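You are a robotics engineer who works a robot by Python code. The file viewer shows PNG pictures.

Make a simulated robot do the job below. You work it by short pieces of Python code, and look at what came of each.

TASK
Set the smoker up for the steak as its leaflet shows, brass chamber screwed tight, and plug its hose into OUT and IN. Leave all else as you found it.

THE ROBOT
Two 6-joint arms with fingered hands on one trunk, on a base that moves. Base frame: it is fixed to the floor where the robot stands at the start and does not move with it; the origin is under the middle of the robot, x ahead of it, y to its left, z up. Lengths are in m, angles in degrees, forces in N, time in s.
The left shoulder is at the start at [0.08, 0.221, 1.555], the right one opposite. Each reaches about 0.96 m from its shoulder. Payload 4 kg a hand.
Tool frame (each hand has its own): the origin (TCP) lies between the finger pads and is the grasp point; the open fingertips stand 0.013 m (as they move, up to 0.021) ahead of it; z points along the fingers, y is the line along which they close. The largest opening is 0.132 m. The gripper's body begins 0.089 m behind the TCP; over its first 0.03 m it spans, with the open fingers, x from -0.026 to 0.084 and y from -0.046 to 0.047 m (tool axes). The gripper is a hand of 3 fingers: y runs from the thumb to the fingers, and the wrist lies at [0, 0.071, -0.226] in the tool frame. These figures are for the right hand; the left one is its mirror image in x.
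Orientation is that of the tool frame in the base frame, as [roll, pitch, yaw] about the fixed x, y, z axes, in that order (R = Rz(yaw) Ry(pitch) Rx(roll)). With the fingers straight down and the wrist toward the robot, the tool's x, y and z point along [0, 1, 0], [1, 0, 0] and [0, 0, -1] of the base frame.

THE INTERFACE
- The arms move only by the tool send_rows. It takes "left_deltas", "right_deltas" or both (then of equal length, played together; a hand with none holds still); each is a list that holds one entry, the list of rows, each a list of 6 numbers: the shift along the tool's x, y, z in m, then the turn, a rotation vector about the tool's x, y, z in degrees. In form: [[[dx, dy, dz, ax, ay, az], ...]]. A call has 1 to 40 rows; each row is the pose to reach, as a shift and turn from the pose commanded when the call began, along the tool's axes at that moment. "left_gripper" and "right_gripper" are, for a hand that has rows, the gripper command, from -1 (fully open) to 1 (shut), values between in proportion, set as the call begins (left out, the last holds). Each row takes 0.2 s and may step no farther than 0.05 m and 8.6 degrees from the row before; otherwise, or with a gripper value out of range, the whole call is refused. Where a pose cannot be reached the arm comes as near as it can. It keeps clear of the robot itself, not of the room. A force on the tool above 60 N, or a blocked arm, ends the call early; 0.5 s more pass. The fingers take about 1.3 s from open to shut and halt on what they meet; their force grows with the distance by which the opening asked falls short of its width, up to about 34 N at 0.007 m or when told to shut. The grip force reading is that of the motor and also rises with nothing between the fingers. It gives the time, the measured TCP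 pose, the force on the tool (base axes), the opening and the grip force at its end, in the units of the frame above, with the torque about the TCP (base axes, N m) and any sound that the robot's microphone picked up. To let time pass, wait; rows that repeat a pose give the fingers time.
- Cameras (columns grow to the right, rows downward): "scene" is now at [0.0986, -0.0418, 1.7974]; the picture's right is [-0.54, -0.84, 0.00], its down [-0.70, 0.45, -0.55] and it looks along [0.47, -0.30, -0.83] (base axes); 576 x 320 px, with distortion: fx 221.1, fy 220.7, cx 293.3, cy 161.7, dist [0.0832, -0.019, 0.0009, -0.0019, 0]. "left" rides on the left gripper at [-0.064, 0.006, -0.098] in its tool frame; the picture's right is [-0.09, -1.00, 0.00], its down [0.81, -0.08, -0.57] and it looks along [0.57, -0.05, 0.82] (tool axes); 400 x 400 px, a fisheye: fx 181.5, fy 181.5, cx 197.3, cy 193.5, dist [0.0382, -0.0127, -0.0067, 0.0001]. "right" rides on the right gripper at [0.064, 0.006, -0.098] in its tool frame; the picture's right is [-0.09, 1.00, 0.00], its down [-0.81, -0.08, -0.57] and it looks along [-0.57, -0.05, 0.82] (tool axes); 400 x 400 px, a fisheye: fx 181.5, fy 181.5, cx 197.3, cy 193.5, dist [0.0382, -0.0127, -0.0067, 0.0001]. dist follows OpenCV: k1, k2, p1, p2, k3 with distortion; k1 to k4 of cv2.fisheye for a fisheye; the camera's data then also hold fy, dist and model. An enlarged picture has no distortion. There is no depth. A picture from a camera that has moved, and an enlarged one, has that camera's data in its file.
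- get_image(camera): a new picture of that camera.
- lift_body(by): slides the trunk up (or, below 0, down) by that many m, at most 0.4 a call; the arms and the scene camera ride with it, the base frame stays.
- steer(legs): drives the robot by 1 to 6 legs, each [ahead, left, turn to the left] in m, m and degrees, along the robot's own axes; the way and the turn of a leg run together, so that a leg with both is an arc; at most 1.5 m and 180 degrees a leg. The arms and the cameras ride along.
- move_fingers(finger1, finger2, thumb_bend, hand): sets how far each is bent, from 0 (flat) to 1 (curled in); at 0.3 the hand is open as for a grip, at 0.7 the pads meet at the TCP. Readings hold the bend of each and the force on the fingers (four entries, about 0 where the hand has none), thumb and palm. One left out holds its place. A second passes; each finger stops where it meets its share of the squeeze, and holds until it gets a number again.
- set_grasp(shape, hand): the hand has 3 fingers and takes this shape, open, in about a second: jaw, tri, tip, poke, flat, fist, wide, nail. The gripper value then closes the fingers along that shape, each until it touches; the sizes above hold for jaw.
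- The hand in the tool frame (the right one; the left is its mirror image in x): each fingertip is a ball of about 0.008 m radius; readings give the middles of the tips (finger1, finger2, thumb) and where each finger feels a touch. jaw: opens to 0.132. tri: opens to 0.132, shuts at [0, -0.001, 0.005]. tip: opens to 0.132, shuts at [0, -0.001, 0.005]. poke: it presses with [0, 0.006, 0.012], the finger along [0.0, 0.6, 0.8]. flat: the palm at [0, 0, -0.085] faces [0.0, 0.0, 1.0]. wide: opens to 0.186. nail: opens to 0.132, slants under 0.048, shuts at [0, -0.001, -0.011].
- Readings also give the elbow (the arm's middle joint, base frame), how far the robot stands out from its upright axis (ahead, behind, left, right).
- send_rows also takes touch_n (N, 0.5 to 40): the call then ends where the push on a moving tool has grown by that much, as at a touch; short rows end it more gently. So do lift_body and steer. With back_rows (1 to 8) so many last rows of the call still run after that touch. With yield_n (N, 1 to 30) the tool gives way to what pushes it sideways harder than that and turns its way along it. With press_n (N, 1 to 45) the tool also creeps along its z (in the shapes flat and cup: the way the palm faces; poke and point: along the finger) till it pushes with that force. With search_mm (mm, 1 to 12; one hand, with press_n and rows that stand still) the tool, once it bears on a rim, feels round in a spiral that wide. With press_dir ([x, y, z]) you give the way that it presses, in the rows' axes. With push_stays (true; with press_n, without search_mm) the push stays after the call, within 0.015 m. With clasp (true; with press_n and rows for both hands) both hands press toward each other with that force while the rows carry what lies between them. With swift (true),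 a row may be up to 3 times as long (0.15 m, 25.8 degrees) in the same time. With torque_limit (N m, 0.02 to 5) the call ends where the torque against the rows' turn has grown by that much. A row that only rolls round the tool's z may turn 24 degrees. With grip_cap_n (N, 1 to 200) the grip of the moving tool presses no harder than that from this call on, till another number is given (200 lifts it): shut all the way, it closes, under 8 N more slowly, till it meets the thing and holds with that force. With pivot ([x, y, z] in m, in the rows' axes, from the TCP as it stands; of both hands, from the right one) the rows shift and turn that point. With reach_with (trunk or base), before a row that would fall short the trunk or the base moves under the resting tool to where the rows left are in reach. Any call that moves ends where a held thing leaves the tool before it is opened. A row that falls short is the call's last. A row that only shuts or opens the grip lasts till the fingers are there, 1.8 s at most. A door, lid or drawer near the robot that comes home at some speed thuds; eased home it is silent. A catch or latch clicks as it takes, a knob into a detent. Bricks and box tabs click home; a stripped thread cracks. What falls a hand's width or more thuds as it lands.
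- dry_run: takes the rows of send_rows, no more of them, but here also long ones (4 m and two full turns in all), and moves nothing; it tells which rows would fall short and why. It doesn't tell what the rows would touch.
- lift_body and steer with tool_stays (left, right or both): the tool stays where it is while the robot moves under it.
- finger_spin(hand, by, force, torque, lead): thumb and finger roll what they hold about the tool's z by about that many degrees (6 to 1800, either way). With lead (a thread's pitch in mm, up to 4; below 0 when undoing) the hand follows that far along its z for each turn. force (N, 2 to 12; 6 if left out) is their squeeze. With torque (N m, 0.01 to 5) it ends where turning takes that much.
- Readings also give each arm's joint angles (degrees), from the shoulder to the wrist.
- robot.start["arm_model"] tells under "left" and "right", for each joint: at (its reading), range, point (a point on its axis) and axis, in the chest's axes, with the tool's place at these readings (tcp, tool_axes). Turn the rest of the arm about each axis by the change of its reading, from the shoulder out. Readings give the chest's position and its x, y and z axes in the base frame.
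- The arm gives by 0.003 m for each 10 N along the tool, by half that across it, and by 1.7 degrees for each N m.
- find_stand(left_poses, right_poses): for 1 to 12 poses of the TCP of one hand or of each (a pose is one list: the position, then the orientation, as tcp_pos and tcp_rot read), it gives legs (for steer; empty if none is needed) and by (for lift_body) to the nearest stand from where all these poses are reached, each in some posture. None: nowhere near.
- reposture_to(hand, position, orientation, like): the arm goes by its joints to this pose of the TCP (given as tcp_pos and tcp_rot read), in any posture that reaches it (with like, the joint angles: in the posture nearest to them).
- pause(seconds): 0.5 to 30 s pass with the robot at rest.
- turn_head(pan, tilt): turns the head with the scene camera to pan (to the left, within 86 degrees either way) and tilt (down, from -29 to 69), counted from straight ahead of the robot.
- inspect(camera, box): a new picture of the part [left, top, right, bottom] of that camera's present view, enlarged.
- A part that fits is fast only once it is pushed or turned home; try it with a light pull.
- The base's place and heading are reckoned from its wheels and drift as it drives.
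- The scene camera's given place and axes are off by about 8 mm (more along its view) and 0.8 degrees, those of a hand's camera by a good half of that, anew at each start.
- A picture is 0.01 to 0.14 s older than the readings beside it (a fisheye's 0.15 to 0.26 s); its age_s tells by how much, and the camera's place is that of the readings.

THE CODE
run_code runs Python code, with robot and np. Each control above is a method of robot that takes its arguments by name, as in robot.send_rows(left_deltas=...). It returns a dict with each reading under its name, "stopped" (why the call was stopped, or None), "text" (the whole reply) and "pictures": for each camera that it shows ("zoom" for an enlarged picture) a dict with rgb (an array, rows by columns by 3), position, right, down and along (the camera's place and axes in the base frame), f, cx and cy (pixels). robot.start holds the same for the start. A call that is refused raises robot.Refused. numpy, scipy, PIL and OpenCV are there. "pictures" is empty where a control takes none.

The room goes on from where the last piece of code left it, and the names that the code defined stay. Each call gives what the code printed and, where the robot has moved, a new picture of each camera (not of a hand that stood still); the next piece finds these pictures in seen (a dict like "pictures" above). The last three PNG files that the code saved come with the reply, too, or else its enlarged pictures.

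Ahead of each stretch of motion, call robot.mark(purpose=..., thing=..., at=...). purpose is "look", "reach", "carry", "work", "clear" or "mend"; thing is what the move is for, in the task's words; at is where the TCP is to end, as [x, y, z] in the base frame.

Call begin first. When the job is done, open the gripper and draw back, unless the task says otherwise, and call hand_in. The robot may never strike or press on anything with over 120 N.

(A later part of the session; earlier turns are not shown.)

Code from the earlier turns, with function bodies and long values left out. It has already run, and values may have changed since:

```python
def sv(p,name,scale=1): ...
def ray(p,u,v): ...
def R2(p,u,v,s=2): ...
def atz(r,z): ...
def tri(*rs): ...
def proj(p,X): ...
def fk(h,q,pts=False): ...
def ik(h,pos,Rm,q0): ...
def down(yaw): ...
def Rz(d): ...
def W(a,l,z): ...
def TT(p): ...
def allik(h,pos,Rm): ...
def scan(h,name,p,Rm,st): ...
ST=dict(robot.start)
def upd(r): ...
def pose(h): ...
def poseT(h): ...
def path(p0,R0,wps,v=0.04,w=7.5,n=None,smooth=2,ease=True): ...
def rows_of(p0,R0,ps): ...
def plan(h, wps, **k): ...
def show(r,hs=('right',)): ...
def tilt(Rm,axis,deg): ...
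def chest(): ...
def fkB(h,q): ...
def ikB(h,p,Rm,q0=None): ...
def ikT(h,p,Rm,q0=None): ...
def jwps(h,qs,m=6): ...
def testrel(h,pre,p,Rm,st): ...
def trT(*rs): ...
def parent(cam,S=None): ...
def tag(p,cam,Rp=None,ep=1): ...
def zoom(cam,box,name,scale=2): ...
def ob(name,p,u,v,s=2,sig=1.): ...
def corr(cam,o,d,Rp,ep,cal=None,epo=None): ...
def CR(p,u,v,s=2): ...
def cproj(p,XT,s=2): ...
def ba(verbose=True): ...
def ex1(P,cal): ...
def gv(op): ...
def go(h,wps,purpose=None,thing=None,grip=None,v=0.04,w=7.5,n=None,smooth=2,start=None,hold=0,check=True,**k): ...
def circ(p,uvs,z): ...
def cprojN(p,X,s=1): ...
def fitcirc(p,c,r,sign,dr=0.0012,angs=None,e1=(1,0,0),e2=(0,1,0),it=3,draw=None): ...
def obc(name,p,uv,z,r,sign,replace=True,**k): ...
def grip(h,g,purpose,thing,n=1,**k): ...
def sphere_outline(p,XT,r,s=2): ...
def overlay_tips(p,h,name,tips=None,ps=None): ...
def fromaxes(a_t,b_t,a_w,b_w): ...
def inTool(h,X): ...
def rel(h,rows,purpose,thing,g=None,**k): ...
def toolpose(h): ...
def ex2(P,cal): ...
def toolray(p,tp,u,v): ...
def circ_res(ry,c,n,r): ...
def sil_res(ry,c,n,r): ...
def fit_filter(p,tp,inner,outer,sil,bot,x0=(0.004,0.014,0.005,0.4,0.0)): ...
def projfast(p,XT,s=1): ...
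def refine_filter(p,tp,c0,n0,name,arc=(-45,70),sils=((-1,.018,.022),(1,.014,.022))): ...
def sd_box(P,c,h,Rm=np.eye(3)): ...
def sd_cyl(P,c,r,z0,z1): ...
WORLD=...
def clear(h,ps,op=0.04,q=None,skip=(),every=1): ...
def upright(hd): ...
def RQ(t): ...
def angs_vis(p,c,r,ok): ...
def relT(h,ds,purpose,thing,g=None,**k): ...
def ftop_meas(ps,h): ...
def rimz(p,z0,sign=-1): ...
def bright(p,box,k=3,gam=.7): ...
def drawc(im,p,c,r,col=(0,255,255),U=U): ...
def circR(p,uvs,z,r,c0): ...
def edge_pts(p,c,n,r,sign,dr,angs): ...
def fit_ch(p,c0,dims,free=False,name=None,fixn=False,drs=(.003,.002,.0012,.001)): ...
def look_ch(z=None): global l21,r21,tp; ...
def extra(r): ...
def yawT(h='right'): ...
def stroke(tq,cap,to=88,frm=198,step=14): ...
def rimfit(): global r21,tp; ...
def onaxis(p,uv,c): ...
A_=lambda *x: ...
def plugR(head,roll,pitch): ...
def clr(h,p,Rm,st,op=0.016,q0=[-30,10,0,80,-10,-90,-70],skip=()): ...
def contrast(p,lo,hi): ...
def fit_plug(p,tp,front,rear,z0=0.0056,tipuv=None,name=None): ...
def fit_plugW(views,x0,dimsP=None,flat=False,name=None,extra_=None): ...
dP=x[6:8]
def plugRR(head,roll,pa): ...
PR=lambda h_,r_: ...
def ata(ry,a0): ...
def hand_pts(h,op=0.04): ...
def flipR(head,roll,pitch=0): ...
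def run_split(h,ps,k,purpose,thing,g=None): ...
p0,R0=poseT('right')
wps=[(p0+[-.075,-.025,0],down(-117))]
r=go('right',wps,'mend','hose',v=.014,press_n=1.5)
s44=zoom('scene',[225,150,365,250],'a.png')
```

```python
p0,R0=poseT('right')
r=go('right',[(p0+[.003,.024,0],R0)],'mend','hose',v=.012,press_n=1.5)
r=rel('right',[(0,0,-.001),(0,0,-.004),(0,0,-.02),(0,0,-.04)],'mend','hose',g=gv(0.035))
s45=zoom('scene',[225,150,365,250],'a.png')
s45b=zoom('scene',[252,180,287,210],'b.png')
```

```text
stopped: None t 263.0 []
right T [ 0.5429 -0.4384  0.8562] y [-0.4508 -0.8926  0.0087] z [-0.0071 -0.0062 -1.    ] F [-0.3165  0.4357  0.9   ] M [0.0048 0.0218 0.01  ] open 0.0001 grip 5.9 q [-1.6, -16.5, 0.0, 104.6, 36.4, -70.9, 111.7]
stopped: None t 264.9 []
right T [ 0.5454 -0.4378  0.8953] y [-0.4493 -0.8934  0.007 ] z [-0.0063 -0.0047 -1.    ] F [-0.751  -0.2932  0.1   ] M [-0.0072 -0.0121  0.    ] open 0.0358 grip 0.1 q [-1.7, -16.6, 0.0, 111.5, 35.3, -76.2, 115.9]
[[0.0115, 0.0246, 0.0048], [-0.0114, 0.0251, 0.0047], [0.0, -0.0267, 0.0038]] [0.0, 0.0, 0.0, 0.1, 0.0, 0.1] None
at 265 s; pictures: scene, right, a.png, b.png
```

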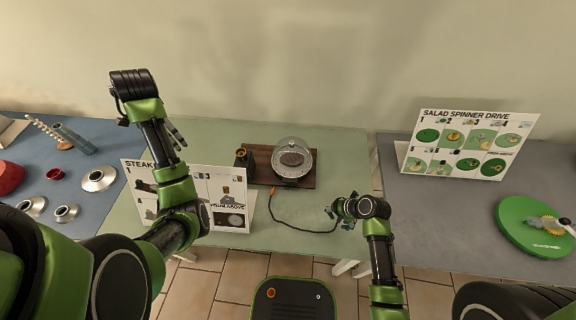

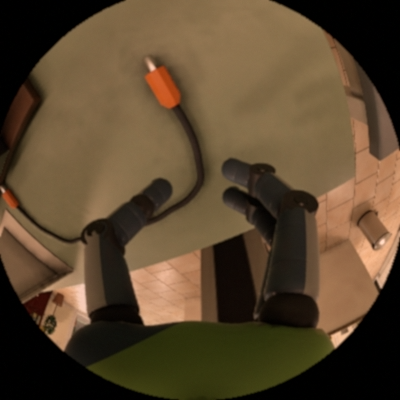

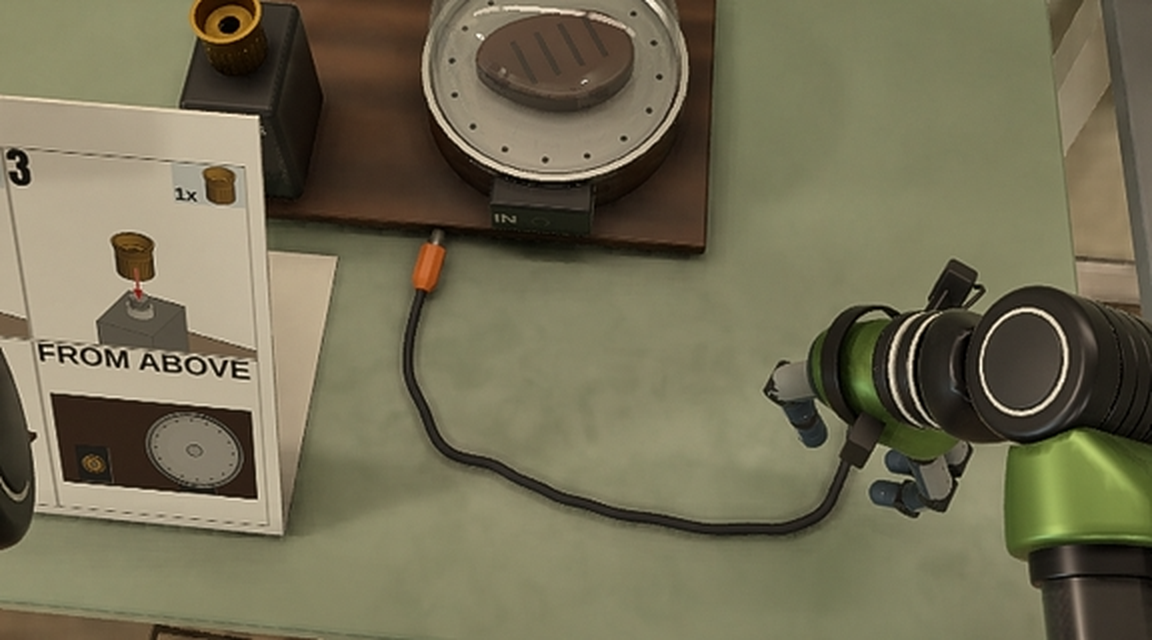

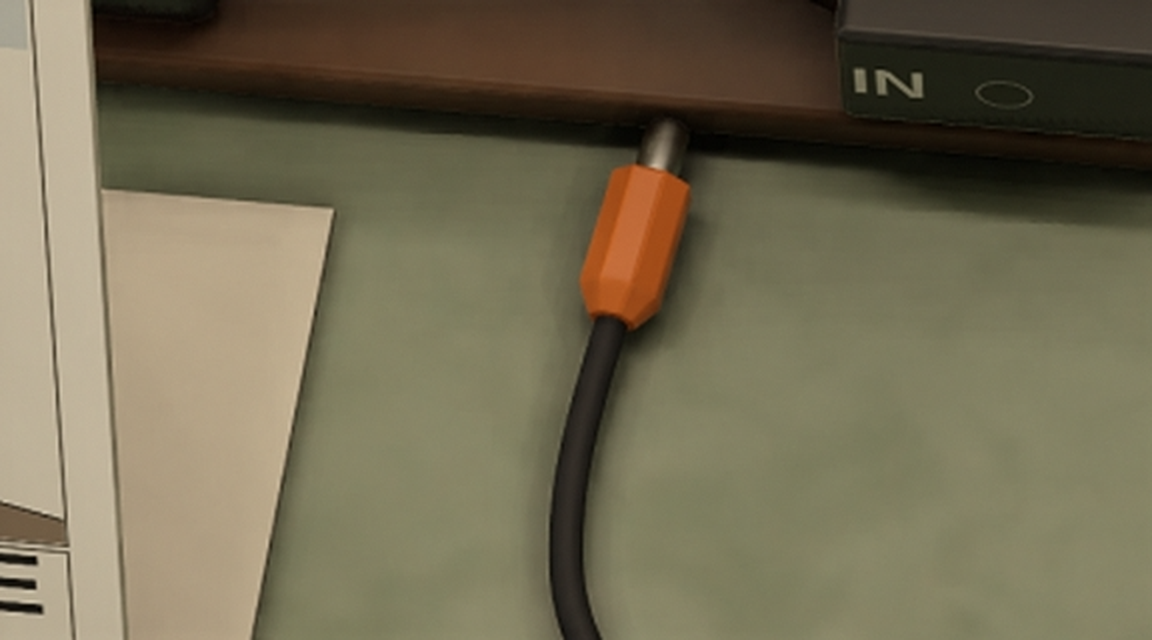

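```python
fA=atz(CR(s45b,650,180),.85); rA=atz(CR(s45b,612,316),.85); hA=np.degrees(np.arctan2(*(fA-rA)[1::-1])); print(fA,rA,hA)
robot.mark(purpose='mend',thing='hose plug for OUT',at=W(0.66,-0.155,0.885).tolist())
r=upd(robot.set_grasp(shape='nail',hand='right'));print(ST['right_fingertips'],ST['right_opening'])
Rh=flipR(-6,0,14)
wps=[((0.60,-0.26,0.905),flipR(-15,0,10)),((0.664,-0.155,0.882),Rh)]
p0,R0=poseT('right');clear('right',path(p0,R0,wps)+[(A_(.668,-.155,.853),Rh),(A_(.668,-.135,.853),flipR(-3,0,7)),(A_(.666,-.128,.853),flipR(0,0,0))],op=.034,every=2)
r=go('right',wps,'mend','hose plug for OUT',grip=gv(0.032),hold=1);print(ST['right_fingertips'],ST['right_bend'])
r46=zoom('right',[140,110,260,230],'a.png');tp=toolpose('right');overlay_tips(r46,'right','a.png',ps=tp)
l46=zoom('left',[60,120,140,200],'b.png')
```

```text
[ 0.6833 -0.1622  0.85  ] [ 0.6523 -0.1583  0.85  ] -7.04122422976649
[[0.0118, 0.0731, 0.006], [-0.0128, 0.0732, 0.0064], [0.0001, -0.0739, 0.0045]] 0.1319
0 [ 0.551 -0.419  0.896] [ -6 -15 110  34 -74 118] 0.0 {'table': (0.042, 8)}
2 [ 0.571 -0.354  0.9  ] [-18 -12 108  30 -68 123] 0.0 {'table': (0.045, 4)}
4 [ 0.591 -0.289  0.903] [-28  -6 103  25 -64 128] 0.0 {'table': (0.047, 4)}
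6 [ 0.619 -0.228  0.898] [-34   1  94  23 -60 127] 0.0 {'table': (0.042, 4), 'dome': (0.048, 18)}
8 [ 0.654 -0.171  0.886] [-38  10  80  24 -55 123] 0.0 {'leaflet': (0.035, 15), 'table': (0.029, 4), 'tray': (0.048, 0), 'dome': (0.025, 19), 'board': (0.04, 0), 'inbox': (0.026, 0)}
10 [ 0.668 -0.155  0.853] [-38  15  69  26 -48 118] 0.0 {'leaflet': (0.042, 15), 'table': (-0.004, 4), 'tower': (0.043, 10), 'tray': (0.037, 1), 'dome': (0.018, 19), 'board': (0.014, 0), 'inbox': (0.014, 1)}
12 [ 0.666 -0.128  0.853] [-36  26  53  38 -59 112] 0.0 {'leaflet': (0.044, 21), 'table': (-0.001, 0), 'tower': (0.031, 10), 'tray': (0.031, 19), 'dome': (0.02, 19), 'board': (0.014, 0), 'inbox': (0.014, 2)}
stopped: None t 268.7 []
right T [ 0.6642 -0.1553  0.8835] y [-0.1084 -0.9941 -0.0051] z [ 0.2461 -0.0219 -0.969 ] F [ 1.1902 -0.6272 -0.1   ] M [ 0.0267 -0.0242 -0.03  ] open 0.0318 grip 0.0 q [-38.7, 12.4, 0.0, 76.9, 23.8, -52.9, 121.6]
[[0.0127, 0.023, -0.0117], [-0.0119, 0.0238, -0.01], [-0.0003, -0.0254, -0.0118]] [0.65, 0.65, 0.48]
612.566011416402 483.17372915725616
611.5223254078156 668.6753216381782
141.53286150538378 626.8236031013962
at 269 s; pictures: scene, right, a.png, b.png
```

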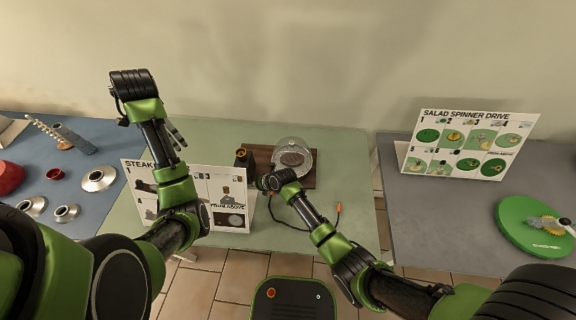

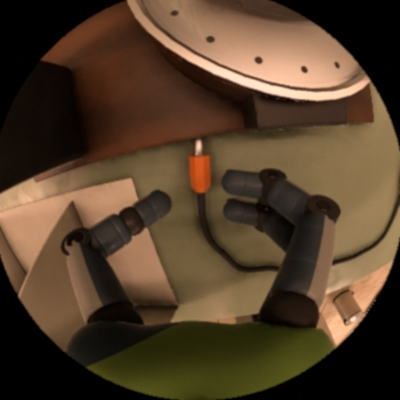

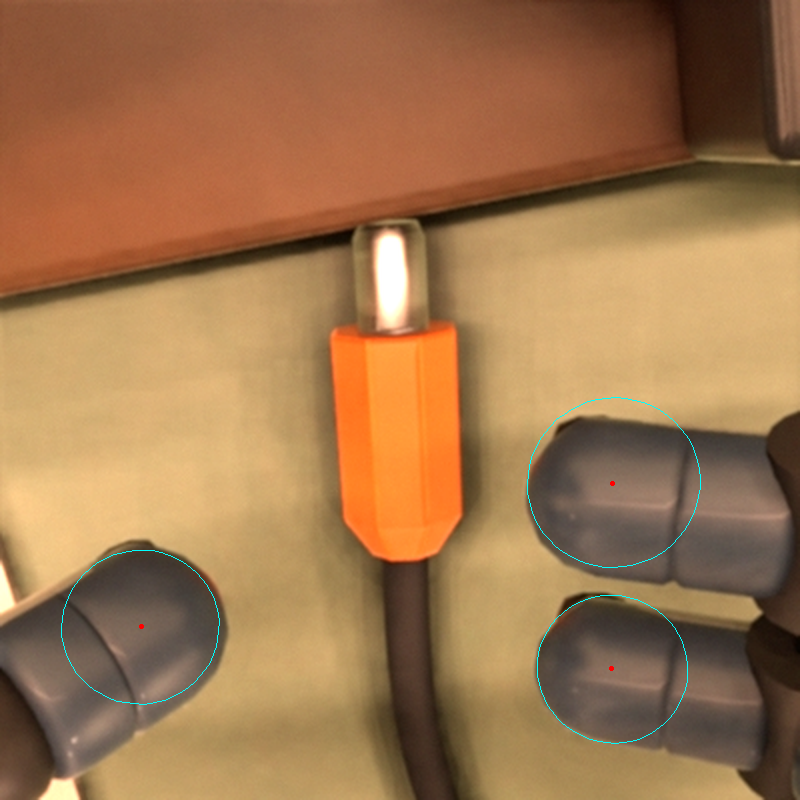

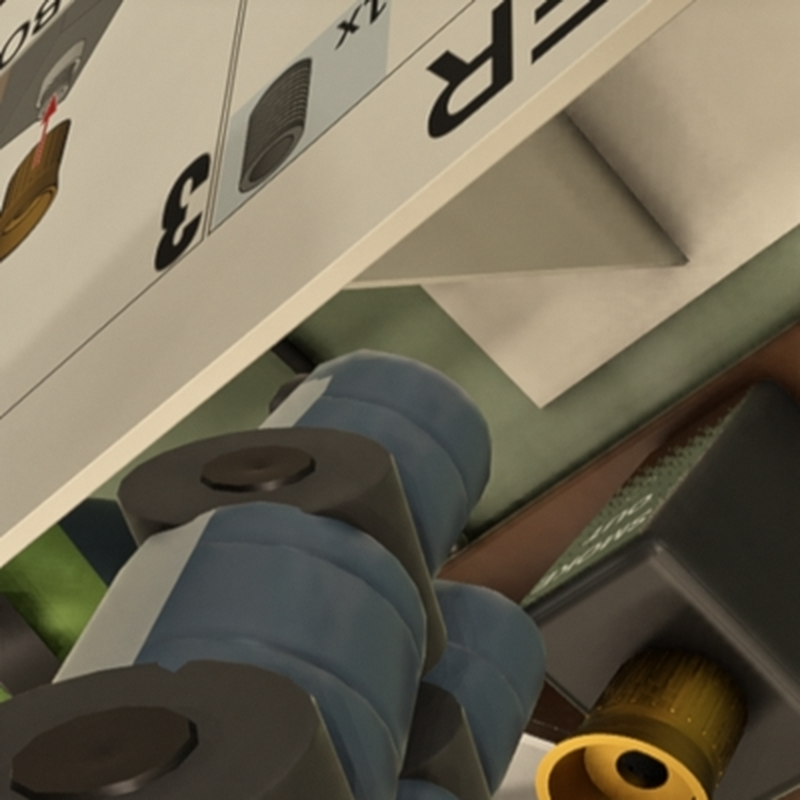

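```python
_hp=hand_pts
def hand_pts(h,op=0.04):
    L=_hp(h,op)
    if ST[h+'_shape']=='nail':
        y=op/2+.008
        for i,sg in((0,1),(4,1),(8,-1)):
            L[i,1:3]=sg*y,-.011; L[i+1,1:3]=sg*(y+.02),-.019; L[i+2,1:3]=sg*min(y+.04,.068),-.038
    return L
x,ax=fit_plugW([(r46,{3:(331,335),2:(367,342),1:(420,339),0:(457,328)},{3:(342,515),2:(377,528),1:(428,525),0:(463,511)})],[.684,-.16,.85,-.1,0,0],dimsP=dP,flat=True,name='a.png')
off=poseT('right')[0]-tp[0]; Bt=A_(0,-.001,-.011)
def at(Bw,Rm): return (np.array(Bw)-Rm@Bt+off,Rm)
b0=x[:3]-ax*.0195
wps=[at([b0[0],b0[1],.857],flipR(-6,0,13)),at([b0[0]-.002,b0[1]+.014,.8545],flipR(-4,0,8)),at([b0[0]-.005,-.129,.8535],flipR(1,0,2)),at([b0[0]-.005,-.136,.8535],flipR(1,0,1))]
p0,R0=poseT('right');ps=path(p0,R0,wps,v=.009,w=3,smooth=1);clear('right',ps,op=.032,every=2)
```

```text
front [ 0.6824 -0.1601  0.85  ] head,pitch,roll [-8.5851  0.0023  0.9301] [0.0087 0.0248] res 3.65493917669477
0 [ 0.664 -0.156  0.879] [-38  13  75  24 -53 121] 0.0 {'leaflet': (0.029, 15), 'table': (0.038, 4), 'tower': (0.04, 10), 'tray': (0.042, 1), 'dome': (0.023, 19), 'board': (0.042, 0), 'inbox': (0.021, 1)}
2 [ 0.665 -0.156  0.864] [-38  14  72  26 -51 119] 0.0 {'leaflet': (0.036, 15), 'table': (0.023, 4), 'tower': (0.04, 10), 'tray': (0.041, 1), 'dome': (0.019, 19), 'board': (0.03, 0), 'inbox': (0.019, 1)}
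4 [ 0.665 -0.157  0.849] [-38  15  68  27 -49 117] 0.0 {'leaflet': (0.044, 15), 'table': (0.008, 4), 'tower': (0.04, 10), 'tray': (0.038, 19), 'dome': (0.017, 19), 'board': (0.022, 0), 'inbox': (0.018, 1)}
6 [ 0.663 -0.147  0.844] [-37  18  64  31 -51 116] 0.0 {'leaflet': (0.045, 15), 'table': (0.004, 4), 'tower': (0.037, 10), 'tray': (0.031, 19), 'dome': (0.019, 19), 'board': (0.021, 0), 'inbox': (0.019, 1)}
8 [ 0.661 -0.137  0.843] [-37  21  59  34 -54 113] 0.0 {'leaflet': (0.042, 21), 'table': (0.004, 4), 'tower': (0.037, 10), 'tray': (0.029, 19), 'dome': (0.023, 19), 'rib': (0.049, 10), 'board': (0.021, 0), 'inbox': (0.018, 2)}
10 [ 0.658 -0.132  0.843] [-36  24  54  37 -57 110] 0.0 {'leaflet': (0.044, 21), 'table': (0.004, 4), 'tower': (0.04, 10), 'tray': (0.027, 19), 'dome': (0.025, 19), 'rib': (0.045, 10), 'board': (0.02, 1), 'inbox': (0.015, 2)}
11 [ 0.658 -0.136  0.843] [-36  24  54  38 -58 110] 0.0 {'leaflet': (0.048, 21), 'table': (0.004, 4), 'tower': (0.04, 10), 'tray': (0.024, 19), 'dome': (0.021, 19), 'rib': (0.049, 10), 'board': (0.02, 1), 'inbox': (0.014, 2)}
at 269 s; pictures: a.png
```

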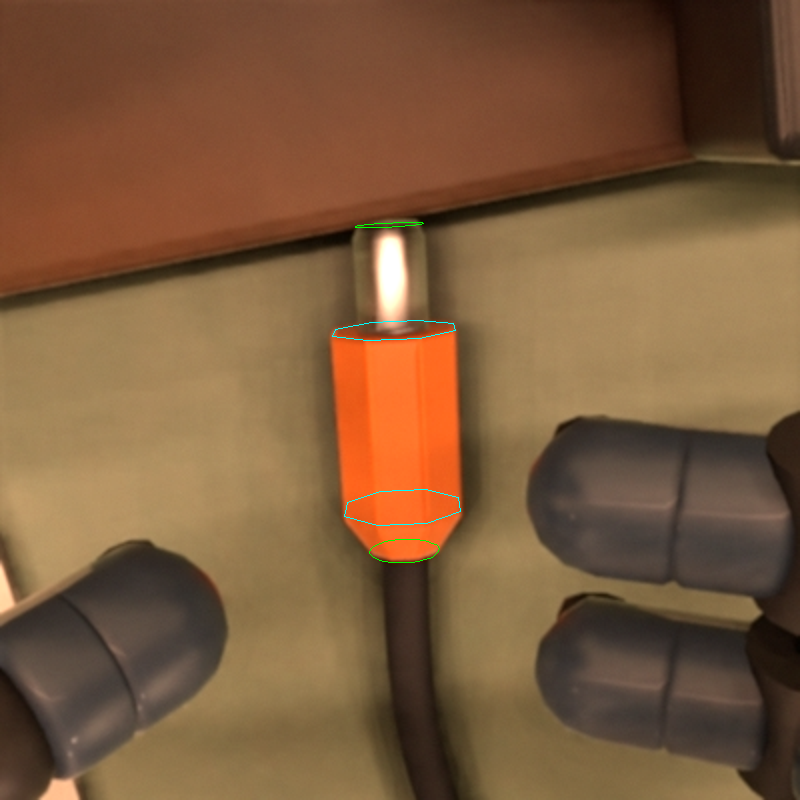

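```python
import inspect as _i
print(Bt,off,dP)
for w in wps: print(np.round(w[0],4))
p=robot.get_image(camera='right')['pictures']['right']
s=robot.get_image(camera='scene')['pictures']['scene']
from PIL import Image
Image.fromarray(p['rgb']).resize((1000,1000),Image.LANCZOS).save('r.png')
Image.fromarray(s['rgb']).resize((1152,640),Image.LANCZOS).save('s.png')
```

```text
[ 0.    -0.001 -0.011] [-0.      0.001   0.0001] [0.0087 0.0248]
[ 0.6655 -0.1575  0.8464]
[ 0.6626 -0.1434  0.8437]
[ 0.6585 -0.129   0.8426]
[ 0.6583 -0.136   0.8426]
at 269 s; pictures: r.png, s.png
```

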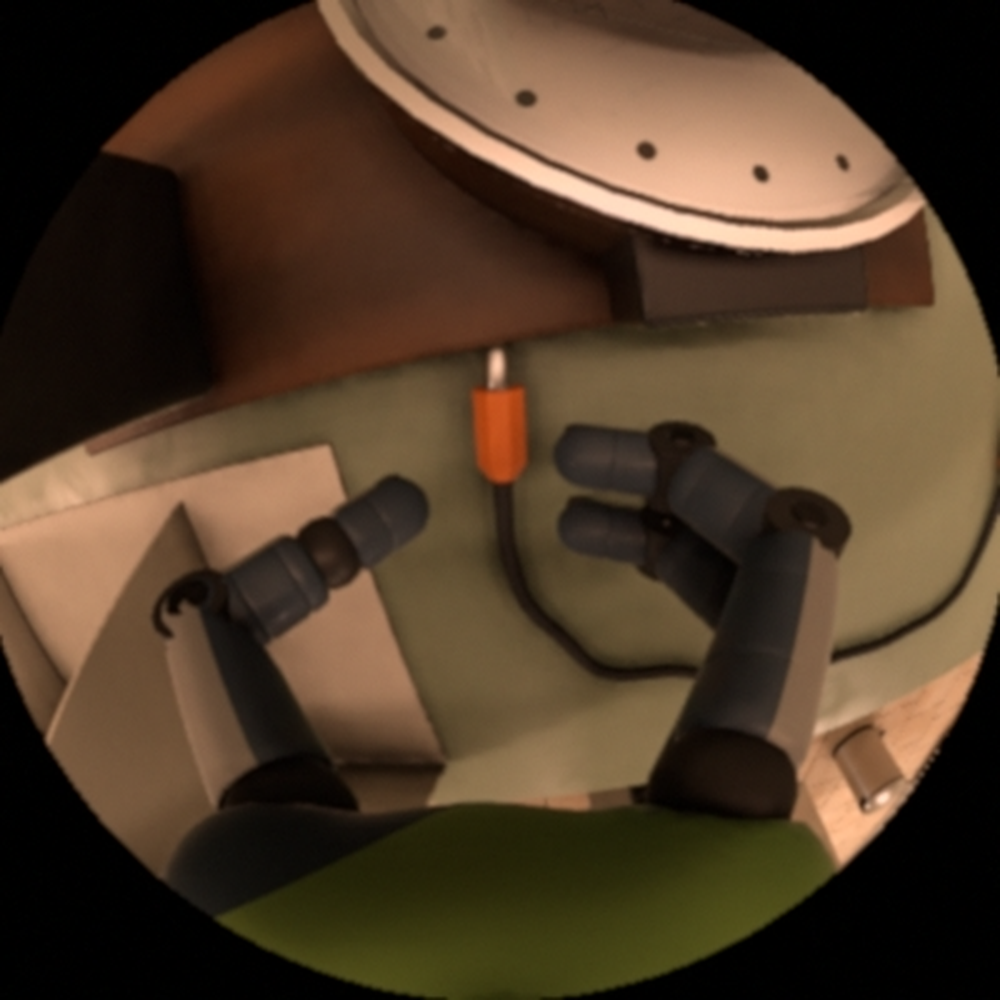

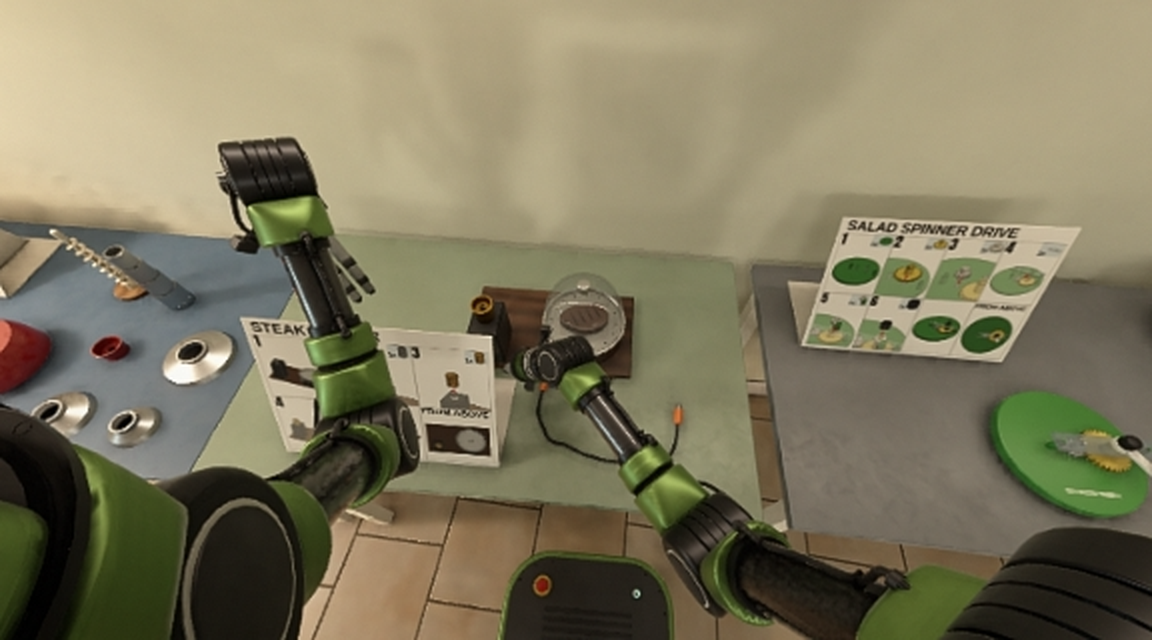

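```python
p0,R0=poseT('right')
ps=path(p0,R0,wps,v=.009,w=3,smooth=1)
clear('right',ps,op=.032)
r=go('right',wps,'mend','hose plug for OUT',v=.009,w=3,smooth=1)
extra(r)
pz=zoom('right',[150,110,270,230],'z.png')
```

```text
0 [ 0.664 -0.156  0.879] [-38  13  75  24 -53 121] 0.0 {'leaflet': (0.029, 15), 'table': (0.038, 4), 'tower': (0.04, 10), 'tray': (0.042, 1), 'dome': (0.023, 19), 'board': (0.042, 0), 'inbox': (0.021, 1)}
1 [ 0.665 -0.156  0.872] [-38  14  74  25 -52 120] 0.0 {'leaflet': (0.033, 15), 'table': (0.03, 4), 'tower': (0.04, 10), 'tray': (0.041, 1), 'dome': (0.02, 19), 'board': (0.036, 0), 'inbox': (0.019, 1)}
2 [ 0.665 -0.156  0.864] [-38  14  72  26 -51 119] 0.0 {'leaflet': (0.036, 15), 'table': (0.023, 4), 'tower': (0.04, 10), 'tray': (0.041, 1), 'dome': (0.019, 19), 'board': (0.03, 0), 'inbox': (0.019, 1)}
3 [ 0.665 -0.157  0.857] [-38  14  70  26 -50 118] 0.0 {'leaflet': (0.04, 15), 'table': (0.016, 4), 'tower': (0.04, 10), 'tray': (0.04, 1), 'dome': (0.018, 19), 'board': (0.026, 0), 'inbox': (0.018, 1)}
4 [ 0.665 -0.157  0.849] [-38  15  68  27 -49 117] 0.0 {'leaflet': (0.044, 15), 'table': (0.008, 4), 'tower': (0.04, 10), 'tray': (0.038, 19), 'dome': (0.017, 19), 'board': (0.022, 0), 'inbox': (0.018, 1)}
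5 [ 0.665 -0.153  0.846] [-38  16  66  29 -50 116] 0.0 {'leaflet': (0.045, 15), 'table': (0.005, 4), 'tower': (0.038, 10), 'tray': (0.033, 19), 'dome': (0.017, 19), 'board': (0.021, 0), 'inbox': (0.018, 1)}
6 [ 0.663 -0.147  0.844] [-37  18  64  31 -51 116] 0.0 {'leaflet': (0.045, 15), 'table': (0.004, 4), 'tower': (0.037, 10), 'tray': (0.031, 19), 'dome': (0.019, 19), 'board': (0.021, 0), 'inbox': (0.019, 1)}
7 [ 0.662 -0.141  0.844] [-37  20  61  33 -53 114] 0.0 {'leaflet': (0.043, 21), 'table': (0.004, 4), 'tower': (0.036, 10), 'tray': (0.03, 19), 'dome': (0.02, 19), 'board': (0.021, 0), 'inbox': (0.019, 2)}
8 [ 0.661 -0.137  0.843] [-37  21  59  34 -54 113] 0.0 {'leaflet': (0.042, 21), 'table': (0.004, 4), 'tower': (0.037, 10), 'tray': (0.029, 19), 'dome': (0.023, 19), 'rib': (0.049, 10), 'board': (0.021, 0), 'inbox': (0.018, 2)}
9 [ 0.659 -0.132  0.843] [-37  23  56  36 -56 111] 0.0 {'leaflet': (0.041, 21), 'table': (0.004, 4), 'tower': (0.039, 10), 'tray': (0.029, 19), 'dome': (0.025, 19), 'rib': (0.045, 10), 'board': (0.021, 1), 'inbox': (0.016, 2)}
10 [ 0.658 -0.132  0.843] [-36  24  54  37 -57 110] 0.0 {'leaflet': (0.044, 21), 'table': (0.004, 4), 'tower': (0.04, 10), 'tray': (0.027, 19), 'dome': (0.025, 19), 'rib': (0.045, 10), 'board': (0.02, 1), 'inbox': (0.015, 2)}
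11 [ 0.658 -0.136  0.843] [-36  24  54  38 -58 110] 0.0 {'leaflet': (0.048, 21), 'table': (0.004, 4), 'tower': (0.04, 10), 'tray': (0.024, 19), 'dome': (0.021, 19), 'rib': (0.049, 10), 'board': (0.02, 1), 'inbox': (0.014, 2)}
stopped: None t 272.1 []
right T [ 0.6591 -0.1363  0.8435] y [ 0.0157 -0.9999  0.0017] z [ 0.014  -0.0015 -0.9999] F [-0.5116  0.7989  0.1   ] M [-0.0121  0.0072  0.01  ] open 0.0318 grip 0.1 q [-35.9, 23.2, 0.0, 55.9, 37.4, -58.8, 110.7]
['t: 272.1', "right joints allow a turn about the tool's z of: [40.0, -50.0]"]
at 272 s; pictures: scene, right, z.png
```

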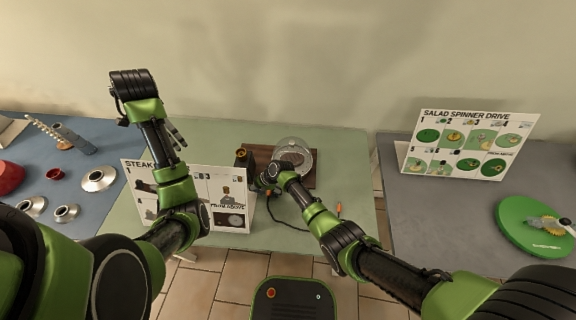

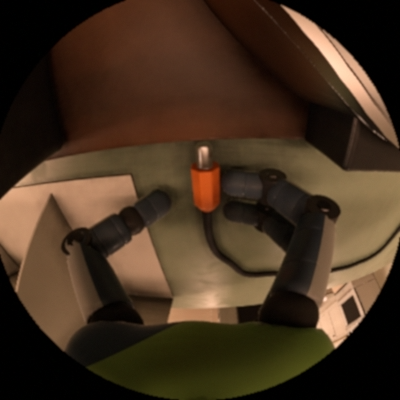

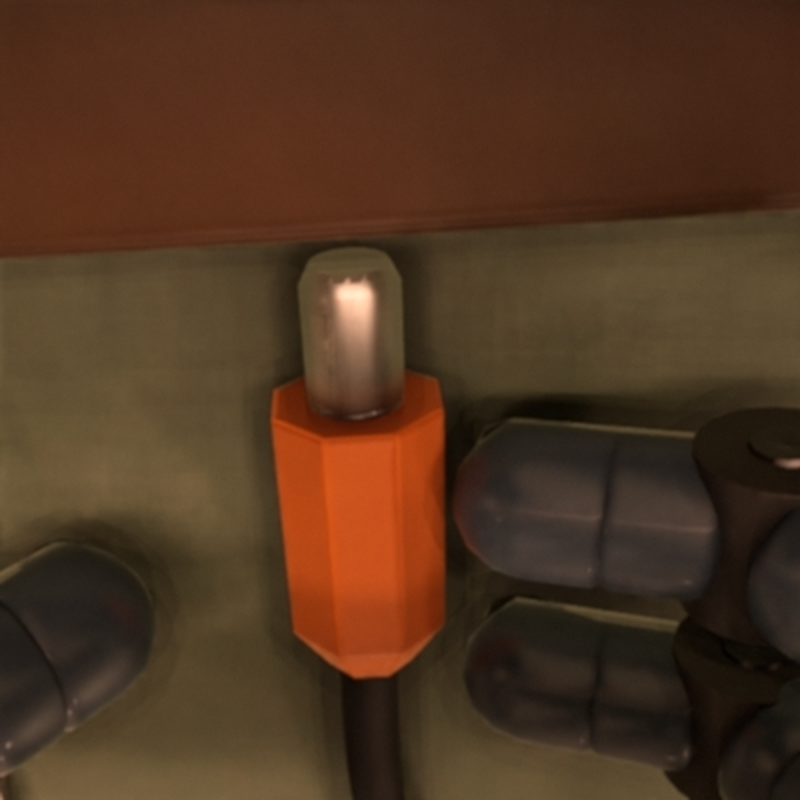

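```python
x,pa=fit_plugW([(pz,{3:(272,420),2:(322,437),1:(392,433),0:(444,408)},{3:(294,632),2:(335,655),1:(402,652),0:(445,625)})],[.682,-.14,.85,0,0,0],dimsP=dP,flat=True,name='fit.png')
tp,tR=toolpose('right'); print(tp,tR)
print(tR.T@(x[:3]-tp), tR.T@pa)
print(ST['right_fingertips'],ST['right_finger forces'])
print(poseT('right'))
```

```text
front [ 0.6795 -0.1431  0.85  ] head,pitch,roll [-0.1744  0.0885 -1.0808] [0.0087 0.0248] res 3.921976893535781
[ 0.659  -0.1372  0.8437] [[ 0.9998  0.0174  0.012 ]
 [ 0.0174 -0.9998 -0.0008]
 [ 0.012   0.001  -0.9999]]
[ 0.0205  0.0062 -0.006 ] [0.9997 0.0204 0.0135]
[[0.0127, 0.023, -0.0117], [-0.0119, 0.0238, -0.01], [-0.0003, -0.0254, -0.0118]] [0.1, 0.1, 0.0, 0.0, 0.0, 0.1]
(array([ 0.6591, -0.1363,  0.8435]), array([[ 0.9998,  0.0157,  0.014 ],
       [ 0.0157, -0.9999, -0.0015],
       [ 0.014 ,  0.0017, -0.9999]]))
at 272 s; pictures: fit.png
```

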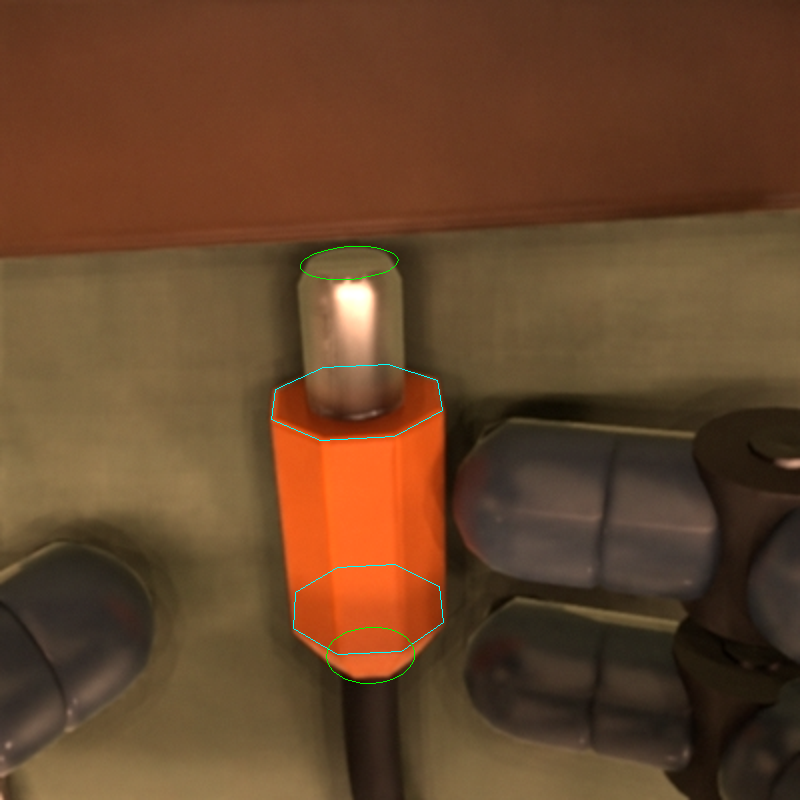

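```python
r=relT('right',[(0.0002,-0.003,-0.001),(0.0003,-0.006,-0.003)],'reach','hose plug for OUT')
r=rel('right',[[0,0,0]]*4,'reach','hose plug for OUT',press_n=3)
print(r['text'][:600])
pz=zoom('right',[150,110,270,230],'z.png')
```

```text
stopped: None t 272.9 []
right T [ 0.6581 -0.142   0.8397] y [ 0.0157 -0.9999  0.0017] z [ 0.014  -0.0015 -0.9999] F [-0.0724 -0.1215 -0.3   ] M [ 0.0071  0.0534 -0.04  ] open 0.0318 grip 0.0 q [-35.3, 22.8, 0.0, 56.0, 37.6, -59.0, 109.9]
[[0.0127, 0.023, -0.0117], [-0.0119, 0.0238, -0.01], [-0.0003, -0.0254, -0.0118]] [0.0, 0.0, 0.0, 0.1, 0.1, 0.1] None
stopped: None t 273.8 []
right T [ 0.6582 -0.1422  0.8388] y [ 0.0175 -0.9998 -0.0035] z [ 0.0139  0.0037 -0.9999] F [-0.8737  0.1915  2.7   ] M [ 0.0849 -0.0095  0.03  ] open 0.0317 grip 0.0 q [-35.3, 22.9, 0.0, 55.5, 37.9, -58.6, 109.5]
[[0.0127, 0.023, -0.0117], [-0.0119, 0.0238, -0.01], [-0.0003, -0.0254, -0.0118]] [0.0, 0.0, 0.1, 0.0, 2.8, 0.0] [None, None, [-0.0051, -0.0237, -0.0008]]
t: 273.8
left_tcp_pos: [0.7287, -0.0097, 1.171]
left_tcp_rot: [180.0, -0.2, -52.2]
left_wrist_force: [-0.5, -0.4, 0.8]
left_mean force: [0.08, -0.12, -0.12]
left_ft_torque: [0.0, 0.01, -0.02]
left_opening: 0.1319
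left_finger_force: 0.1
left_shape: jaw
left_bend: [0.3, 0.3, 0.29]
left_finger forces: [0.0, 0.0, 0.0, 0.0, 0.0, 0.0]
left_fingertips: [[-0.0119, 0.0737, 0.0059], [0.0124, 0.0747, 0.0049], [-0.0002, -0.0761, 0.004]]
left_joint angles: [22.9, 25.3, 0.0, 110.5, -18.2, -98.9, -159.8]
left_elbow: [0.4082, -0.0952, 1.1803]
right_tcp_pos: [0.6032, -0.2993, 0.8388]
right_tcp_rot: [-179.8, -0
at 274 s; pictures: scene, right, z.png
```

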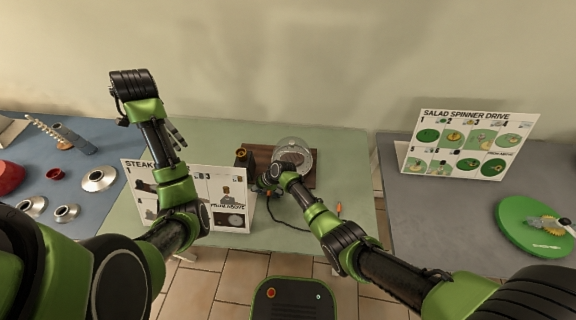

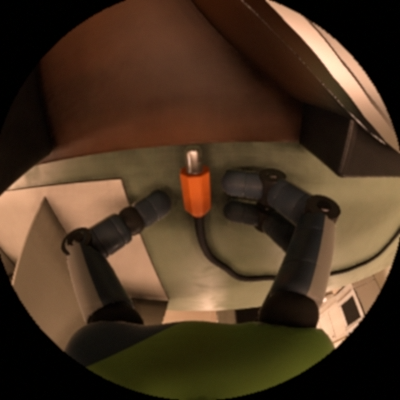

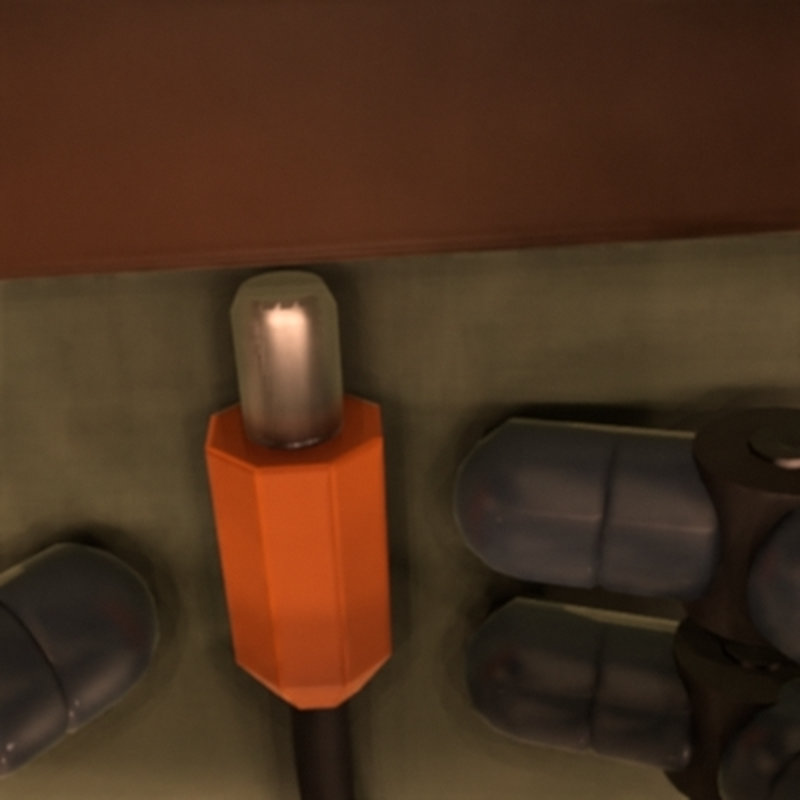

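```python
r=grip('right',1,'reach','hose plug for OUT',n=3,grip_cap_n=5,press_n=3)
print(r.get('right_touch'),ST['right_bend'])
pz=zoom('right',[140,110,260,230],'z.png')
```

```text
stopped: None t 275.3 []
right T [ 0.6596 -0.1435  0.8361] y [ 0.0175 -0.9998 -0.0017] z [ 0.0139  0.002  -0.9999] F [0.0479 0.2184 1.8   ] M [ 0.0291  0.0074 -0.01  ] open 0.014 grip 5.2 q [-35.2, 23.0, 0.0, 55.2, 37.9, -58.5, 109.4]
[[0.0126, 0.0139, -0.0107], [-0.0123, 0.0125, -0.0115], [0.0001, -0.0158, -0.0133]] [2.2, 1.5, 0.0, 0.1, 5.3, 0.0]
[[0.0107, 0.0088, -0.0106], [-0.0077, 0.0059, -0.0106], [-0.0016, -0.0102, -0.0098]] [0.72, 0.73, 0.51]
at 275 s; pictures: scene, right, z.png
```

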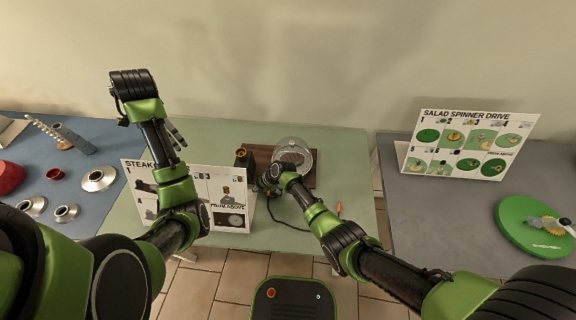

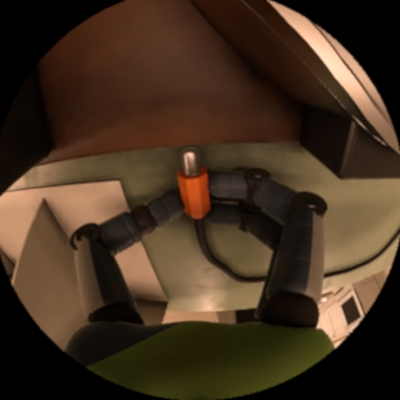

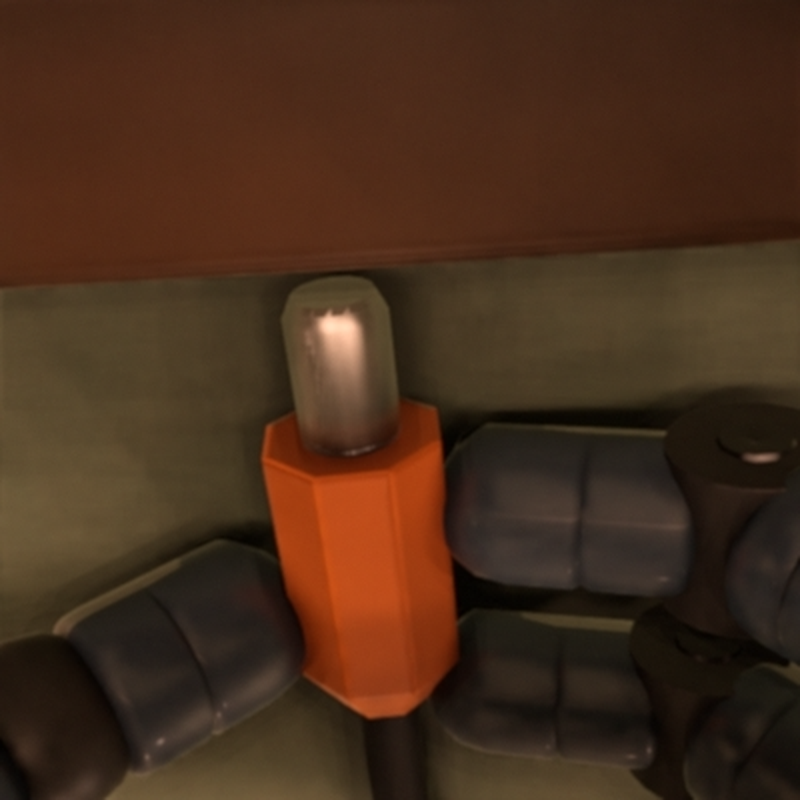

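```python
r=grip('right',1,'reach','hose plug for OUT',n=3,grip_cap_n=16)
print(r.get('right_touch'),ST['right_bend'])
pz=zoom('right',[140,110,260,230],'z.png')
```

```text
stopped: None t 276.1 []
right T [ 0.6596 -0.144   0.8361] y [ 0.0174 -0.9998  0.0035] z [ 0.0158 -0.0032 -0.9999] F [0.4824 0.9473 1.9   ] M [-0.0025  0.0097  0.01  ] open 0.0119 grip 11.6 q [-35.2, 22.9, 0.0, 55.3, 37.8, -58.5, 109.4]
[[0.0126, 0.0139, -0.0107], [-0.0123, 0.0125, -0.0115], [0.0003, -0.0145, -0.013]] [6.7, 4.4, 0.0, 0.0, 12.5, 0.0]
[[0.0107, 0.0082, -0.0111], [-0.0091, 0.0069, -0.0121], [-0.0001, -0.0078, -0.0128]] [0.72, 0.73, 0.52]
at 276 s; pictures: scene, z.png
```

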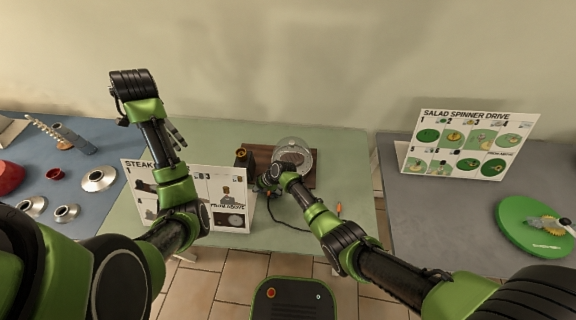

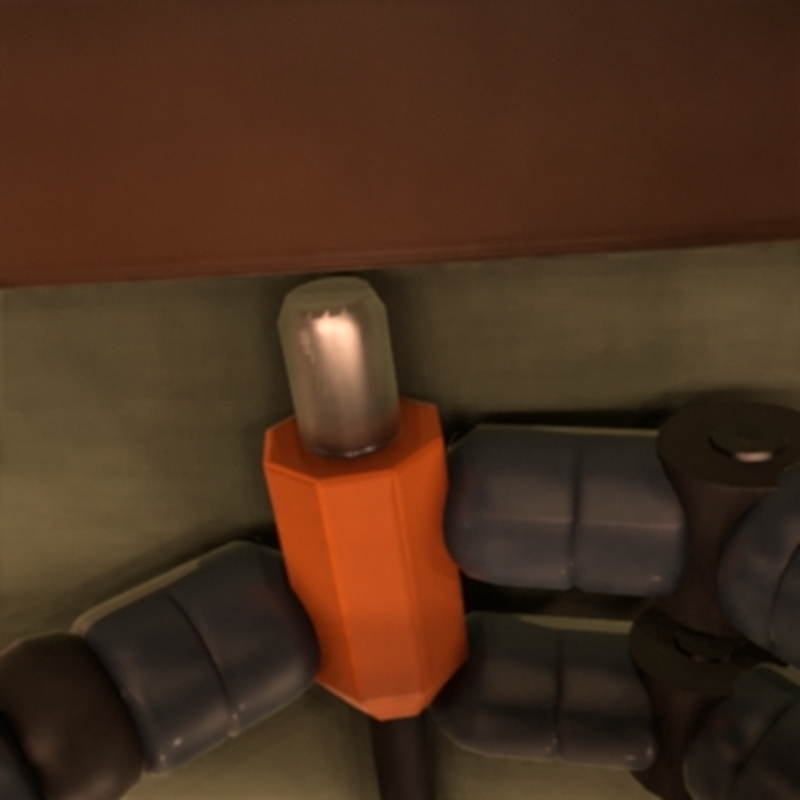

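```python
x,pa=fit_plugW([(pz,{3:(264,464),2:(318,480),1:(397,474),0:(442,437)},{2:(343,697),1:(422,694),0:(467,656)})],[.682,-.14,.85,0,0,0],dimsP=dP,flat=True,name='fit.png')
tp,tR=toolpose('right'); print(tp,tR)
Ft=tR.T@(x[:3]-tp); pat=tR.T@pa; print(Ft,pat, poseT('right'))
OUT=A_(0.708,-0.035,0.919)
def plug_pose(face,Rm): return (np.array(face)-Rm@Ft+off,Rm)
hd=np.degrees(np.arctan2(pa[1],pa[0]))-np.degrees(np.arctan2(tR[1,0],tR[0,0])); print(hd)
for roll in (15,20,25,30,35):
    Rm=flipR(-hd,roll,0); print(roll, Rm@pat, Rm[:,2])
    clear('right',[plug_pose(OUT+A_(-.022,0,0),Rm),plug_pose(OUT,Rm)],op=.012)
print(WORLD.keys())
```

```text
front [ 0.6787 -0.1431  0.85  ] head,pitch,roll [1.757  0.041  2.0454] [0.0087 0.0248] res 6.990477816188204
[ 0.6592 -0.1443  0.8387] [[ 0.9998  0.0161  0.0135]
 [ 0.0161 -0.9999  0.    ]
 [ 0.0135  0.0002 -0.9999]]
[ 0.0197 -0.0009 -0.011 ] [ 0.9998 -0.0146  0.0142] (array([ 0.6596, -0.144 ,  0.8361]), array([[ 0.9997,  0.0174,  0.0158],
       [ 0.0175, -0.9998, -0.0032],
       [ 0.0157,  0.0035, -0.9999]]))
0.8347087184844122
15 [ 0.9999  0.0032 -0.01  ] [ 0.0038  0.2588 -0.9659]
0 [ 0.666 -0.032  0.908] [-39  29  53  52 -53 109] 0.0 {'leaflet': (-0.004, 21), 'tower': (0.014, 19), 'chamber': (-0.006, 18), 'rib': (0.015, 8)}
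1 [ 0.688 -0.032  0.908] [-38  33  46  54 -52 105] 0.0 {'leaflet': (0.015, 21), 'tower': (-0.002, 1), 'chamber': (-0.009, 18), 'rib': (0.029, 4)}
20 [ 1.      0.004  -0.0084] [ 0.005   0.342  -0.9397]
0 [ 0.666 -0.031  0.908] [-38  28  54  59 -52 103] 0.0 {'leaflet': (0.004, 21), 'tower': (0.013, 19), 'chamber': (0.001, 18), 'rib': (0.016, 8)}
1 [ 0.688 -0.031  0.908] [-37  32  47  61 -52  99] 0.0 {'leaflet': (0.021, 21), 'tower': (-0.002, 1), 'chamber': (-0.002, 18), 'rib': (0.029, 4)}
25 [ 1.      0.0047 -0.0067] [ 0.0062  0.4226 -0.9063]
0 [ 0.666 -0.03   0.909] [-37  26  53  66 -51  97] 0.0 {'leaflet': (0.014, 21), 'tower': (0.012, 18), 'chamber': (0.008, 18), 'rib': (0.016, 8)}
1 [ 0.688 -0.03   0.909] [-35  31  46  68 -52  93] 0.0 {'leaflet': (0.029, 21), 'tower': (-0.002, 1), 'chamber': (0.006, 18), 'rib': (0.028, 4), 'board': (0.049, 1)}
30 [ 1.      0.0052 -0.005 ] [ 0.0073  0.4999 -0.866 ]
0 [ 0.666 -0.029  0.909] [-36  26  52  74 -52  90] 0.0 {'leaflet': (0.024, 21), 'tower': (0.013, 18), 'chamber': (0.015, 18), 'rib': (0.016, 8), 'board': (0.05, 1)}
1 [ 0.688 -0.029  0.909] [-34  30  45  76 -52  86] 0.0 {'leaflet': (0.039, 21), 'tower': (-0.003, 1), 'chamber': (0.013, 18), 'dome': (0.044, 23), 'rib': (0.027, 4), 'board': (0.046, 1)}
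35 [ 1.      0.0055 -0.0033] [ 0.0084  0.5735 -0.8192]
0 [ 0.666 -0.028  0.91 ] [-35  25  50  82 -53  83] 0.0 {'leaflet': (0.028, 15), 'tower': (0.015, 18), 'chamber': (0.022, 18), 'dome': (0.041, 23), 'rib': (0.016, 8), 'board': (0.047, 1)}
1 [ 0.688 -0.028  0.91 ] [-33  30  43  84 -53  79] 0.0 {'leaflet': (0.047, 15), 'tower': (-0.003, 1), 'chamber': (0.02, 18), 'dome': (0.029, 23), 'rib': (0.027, 4), 'board': (0.043, 1)}
dict_keys(['leaflet', 'table', 'tower', 'tray', 'chamber', 'dome', 'rib', 'board', 'inbox'])
at 276 s; pictures: fit.png
```

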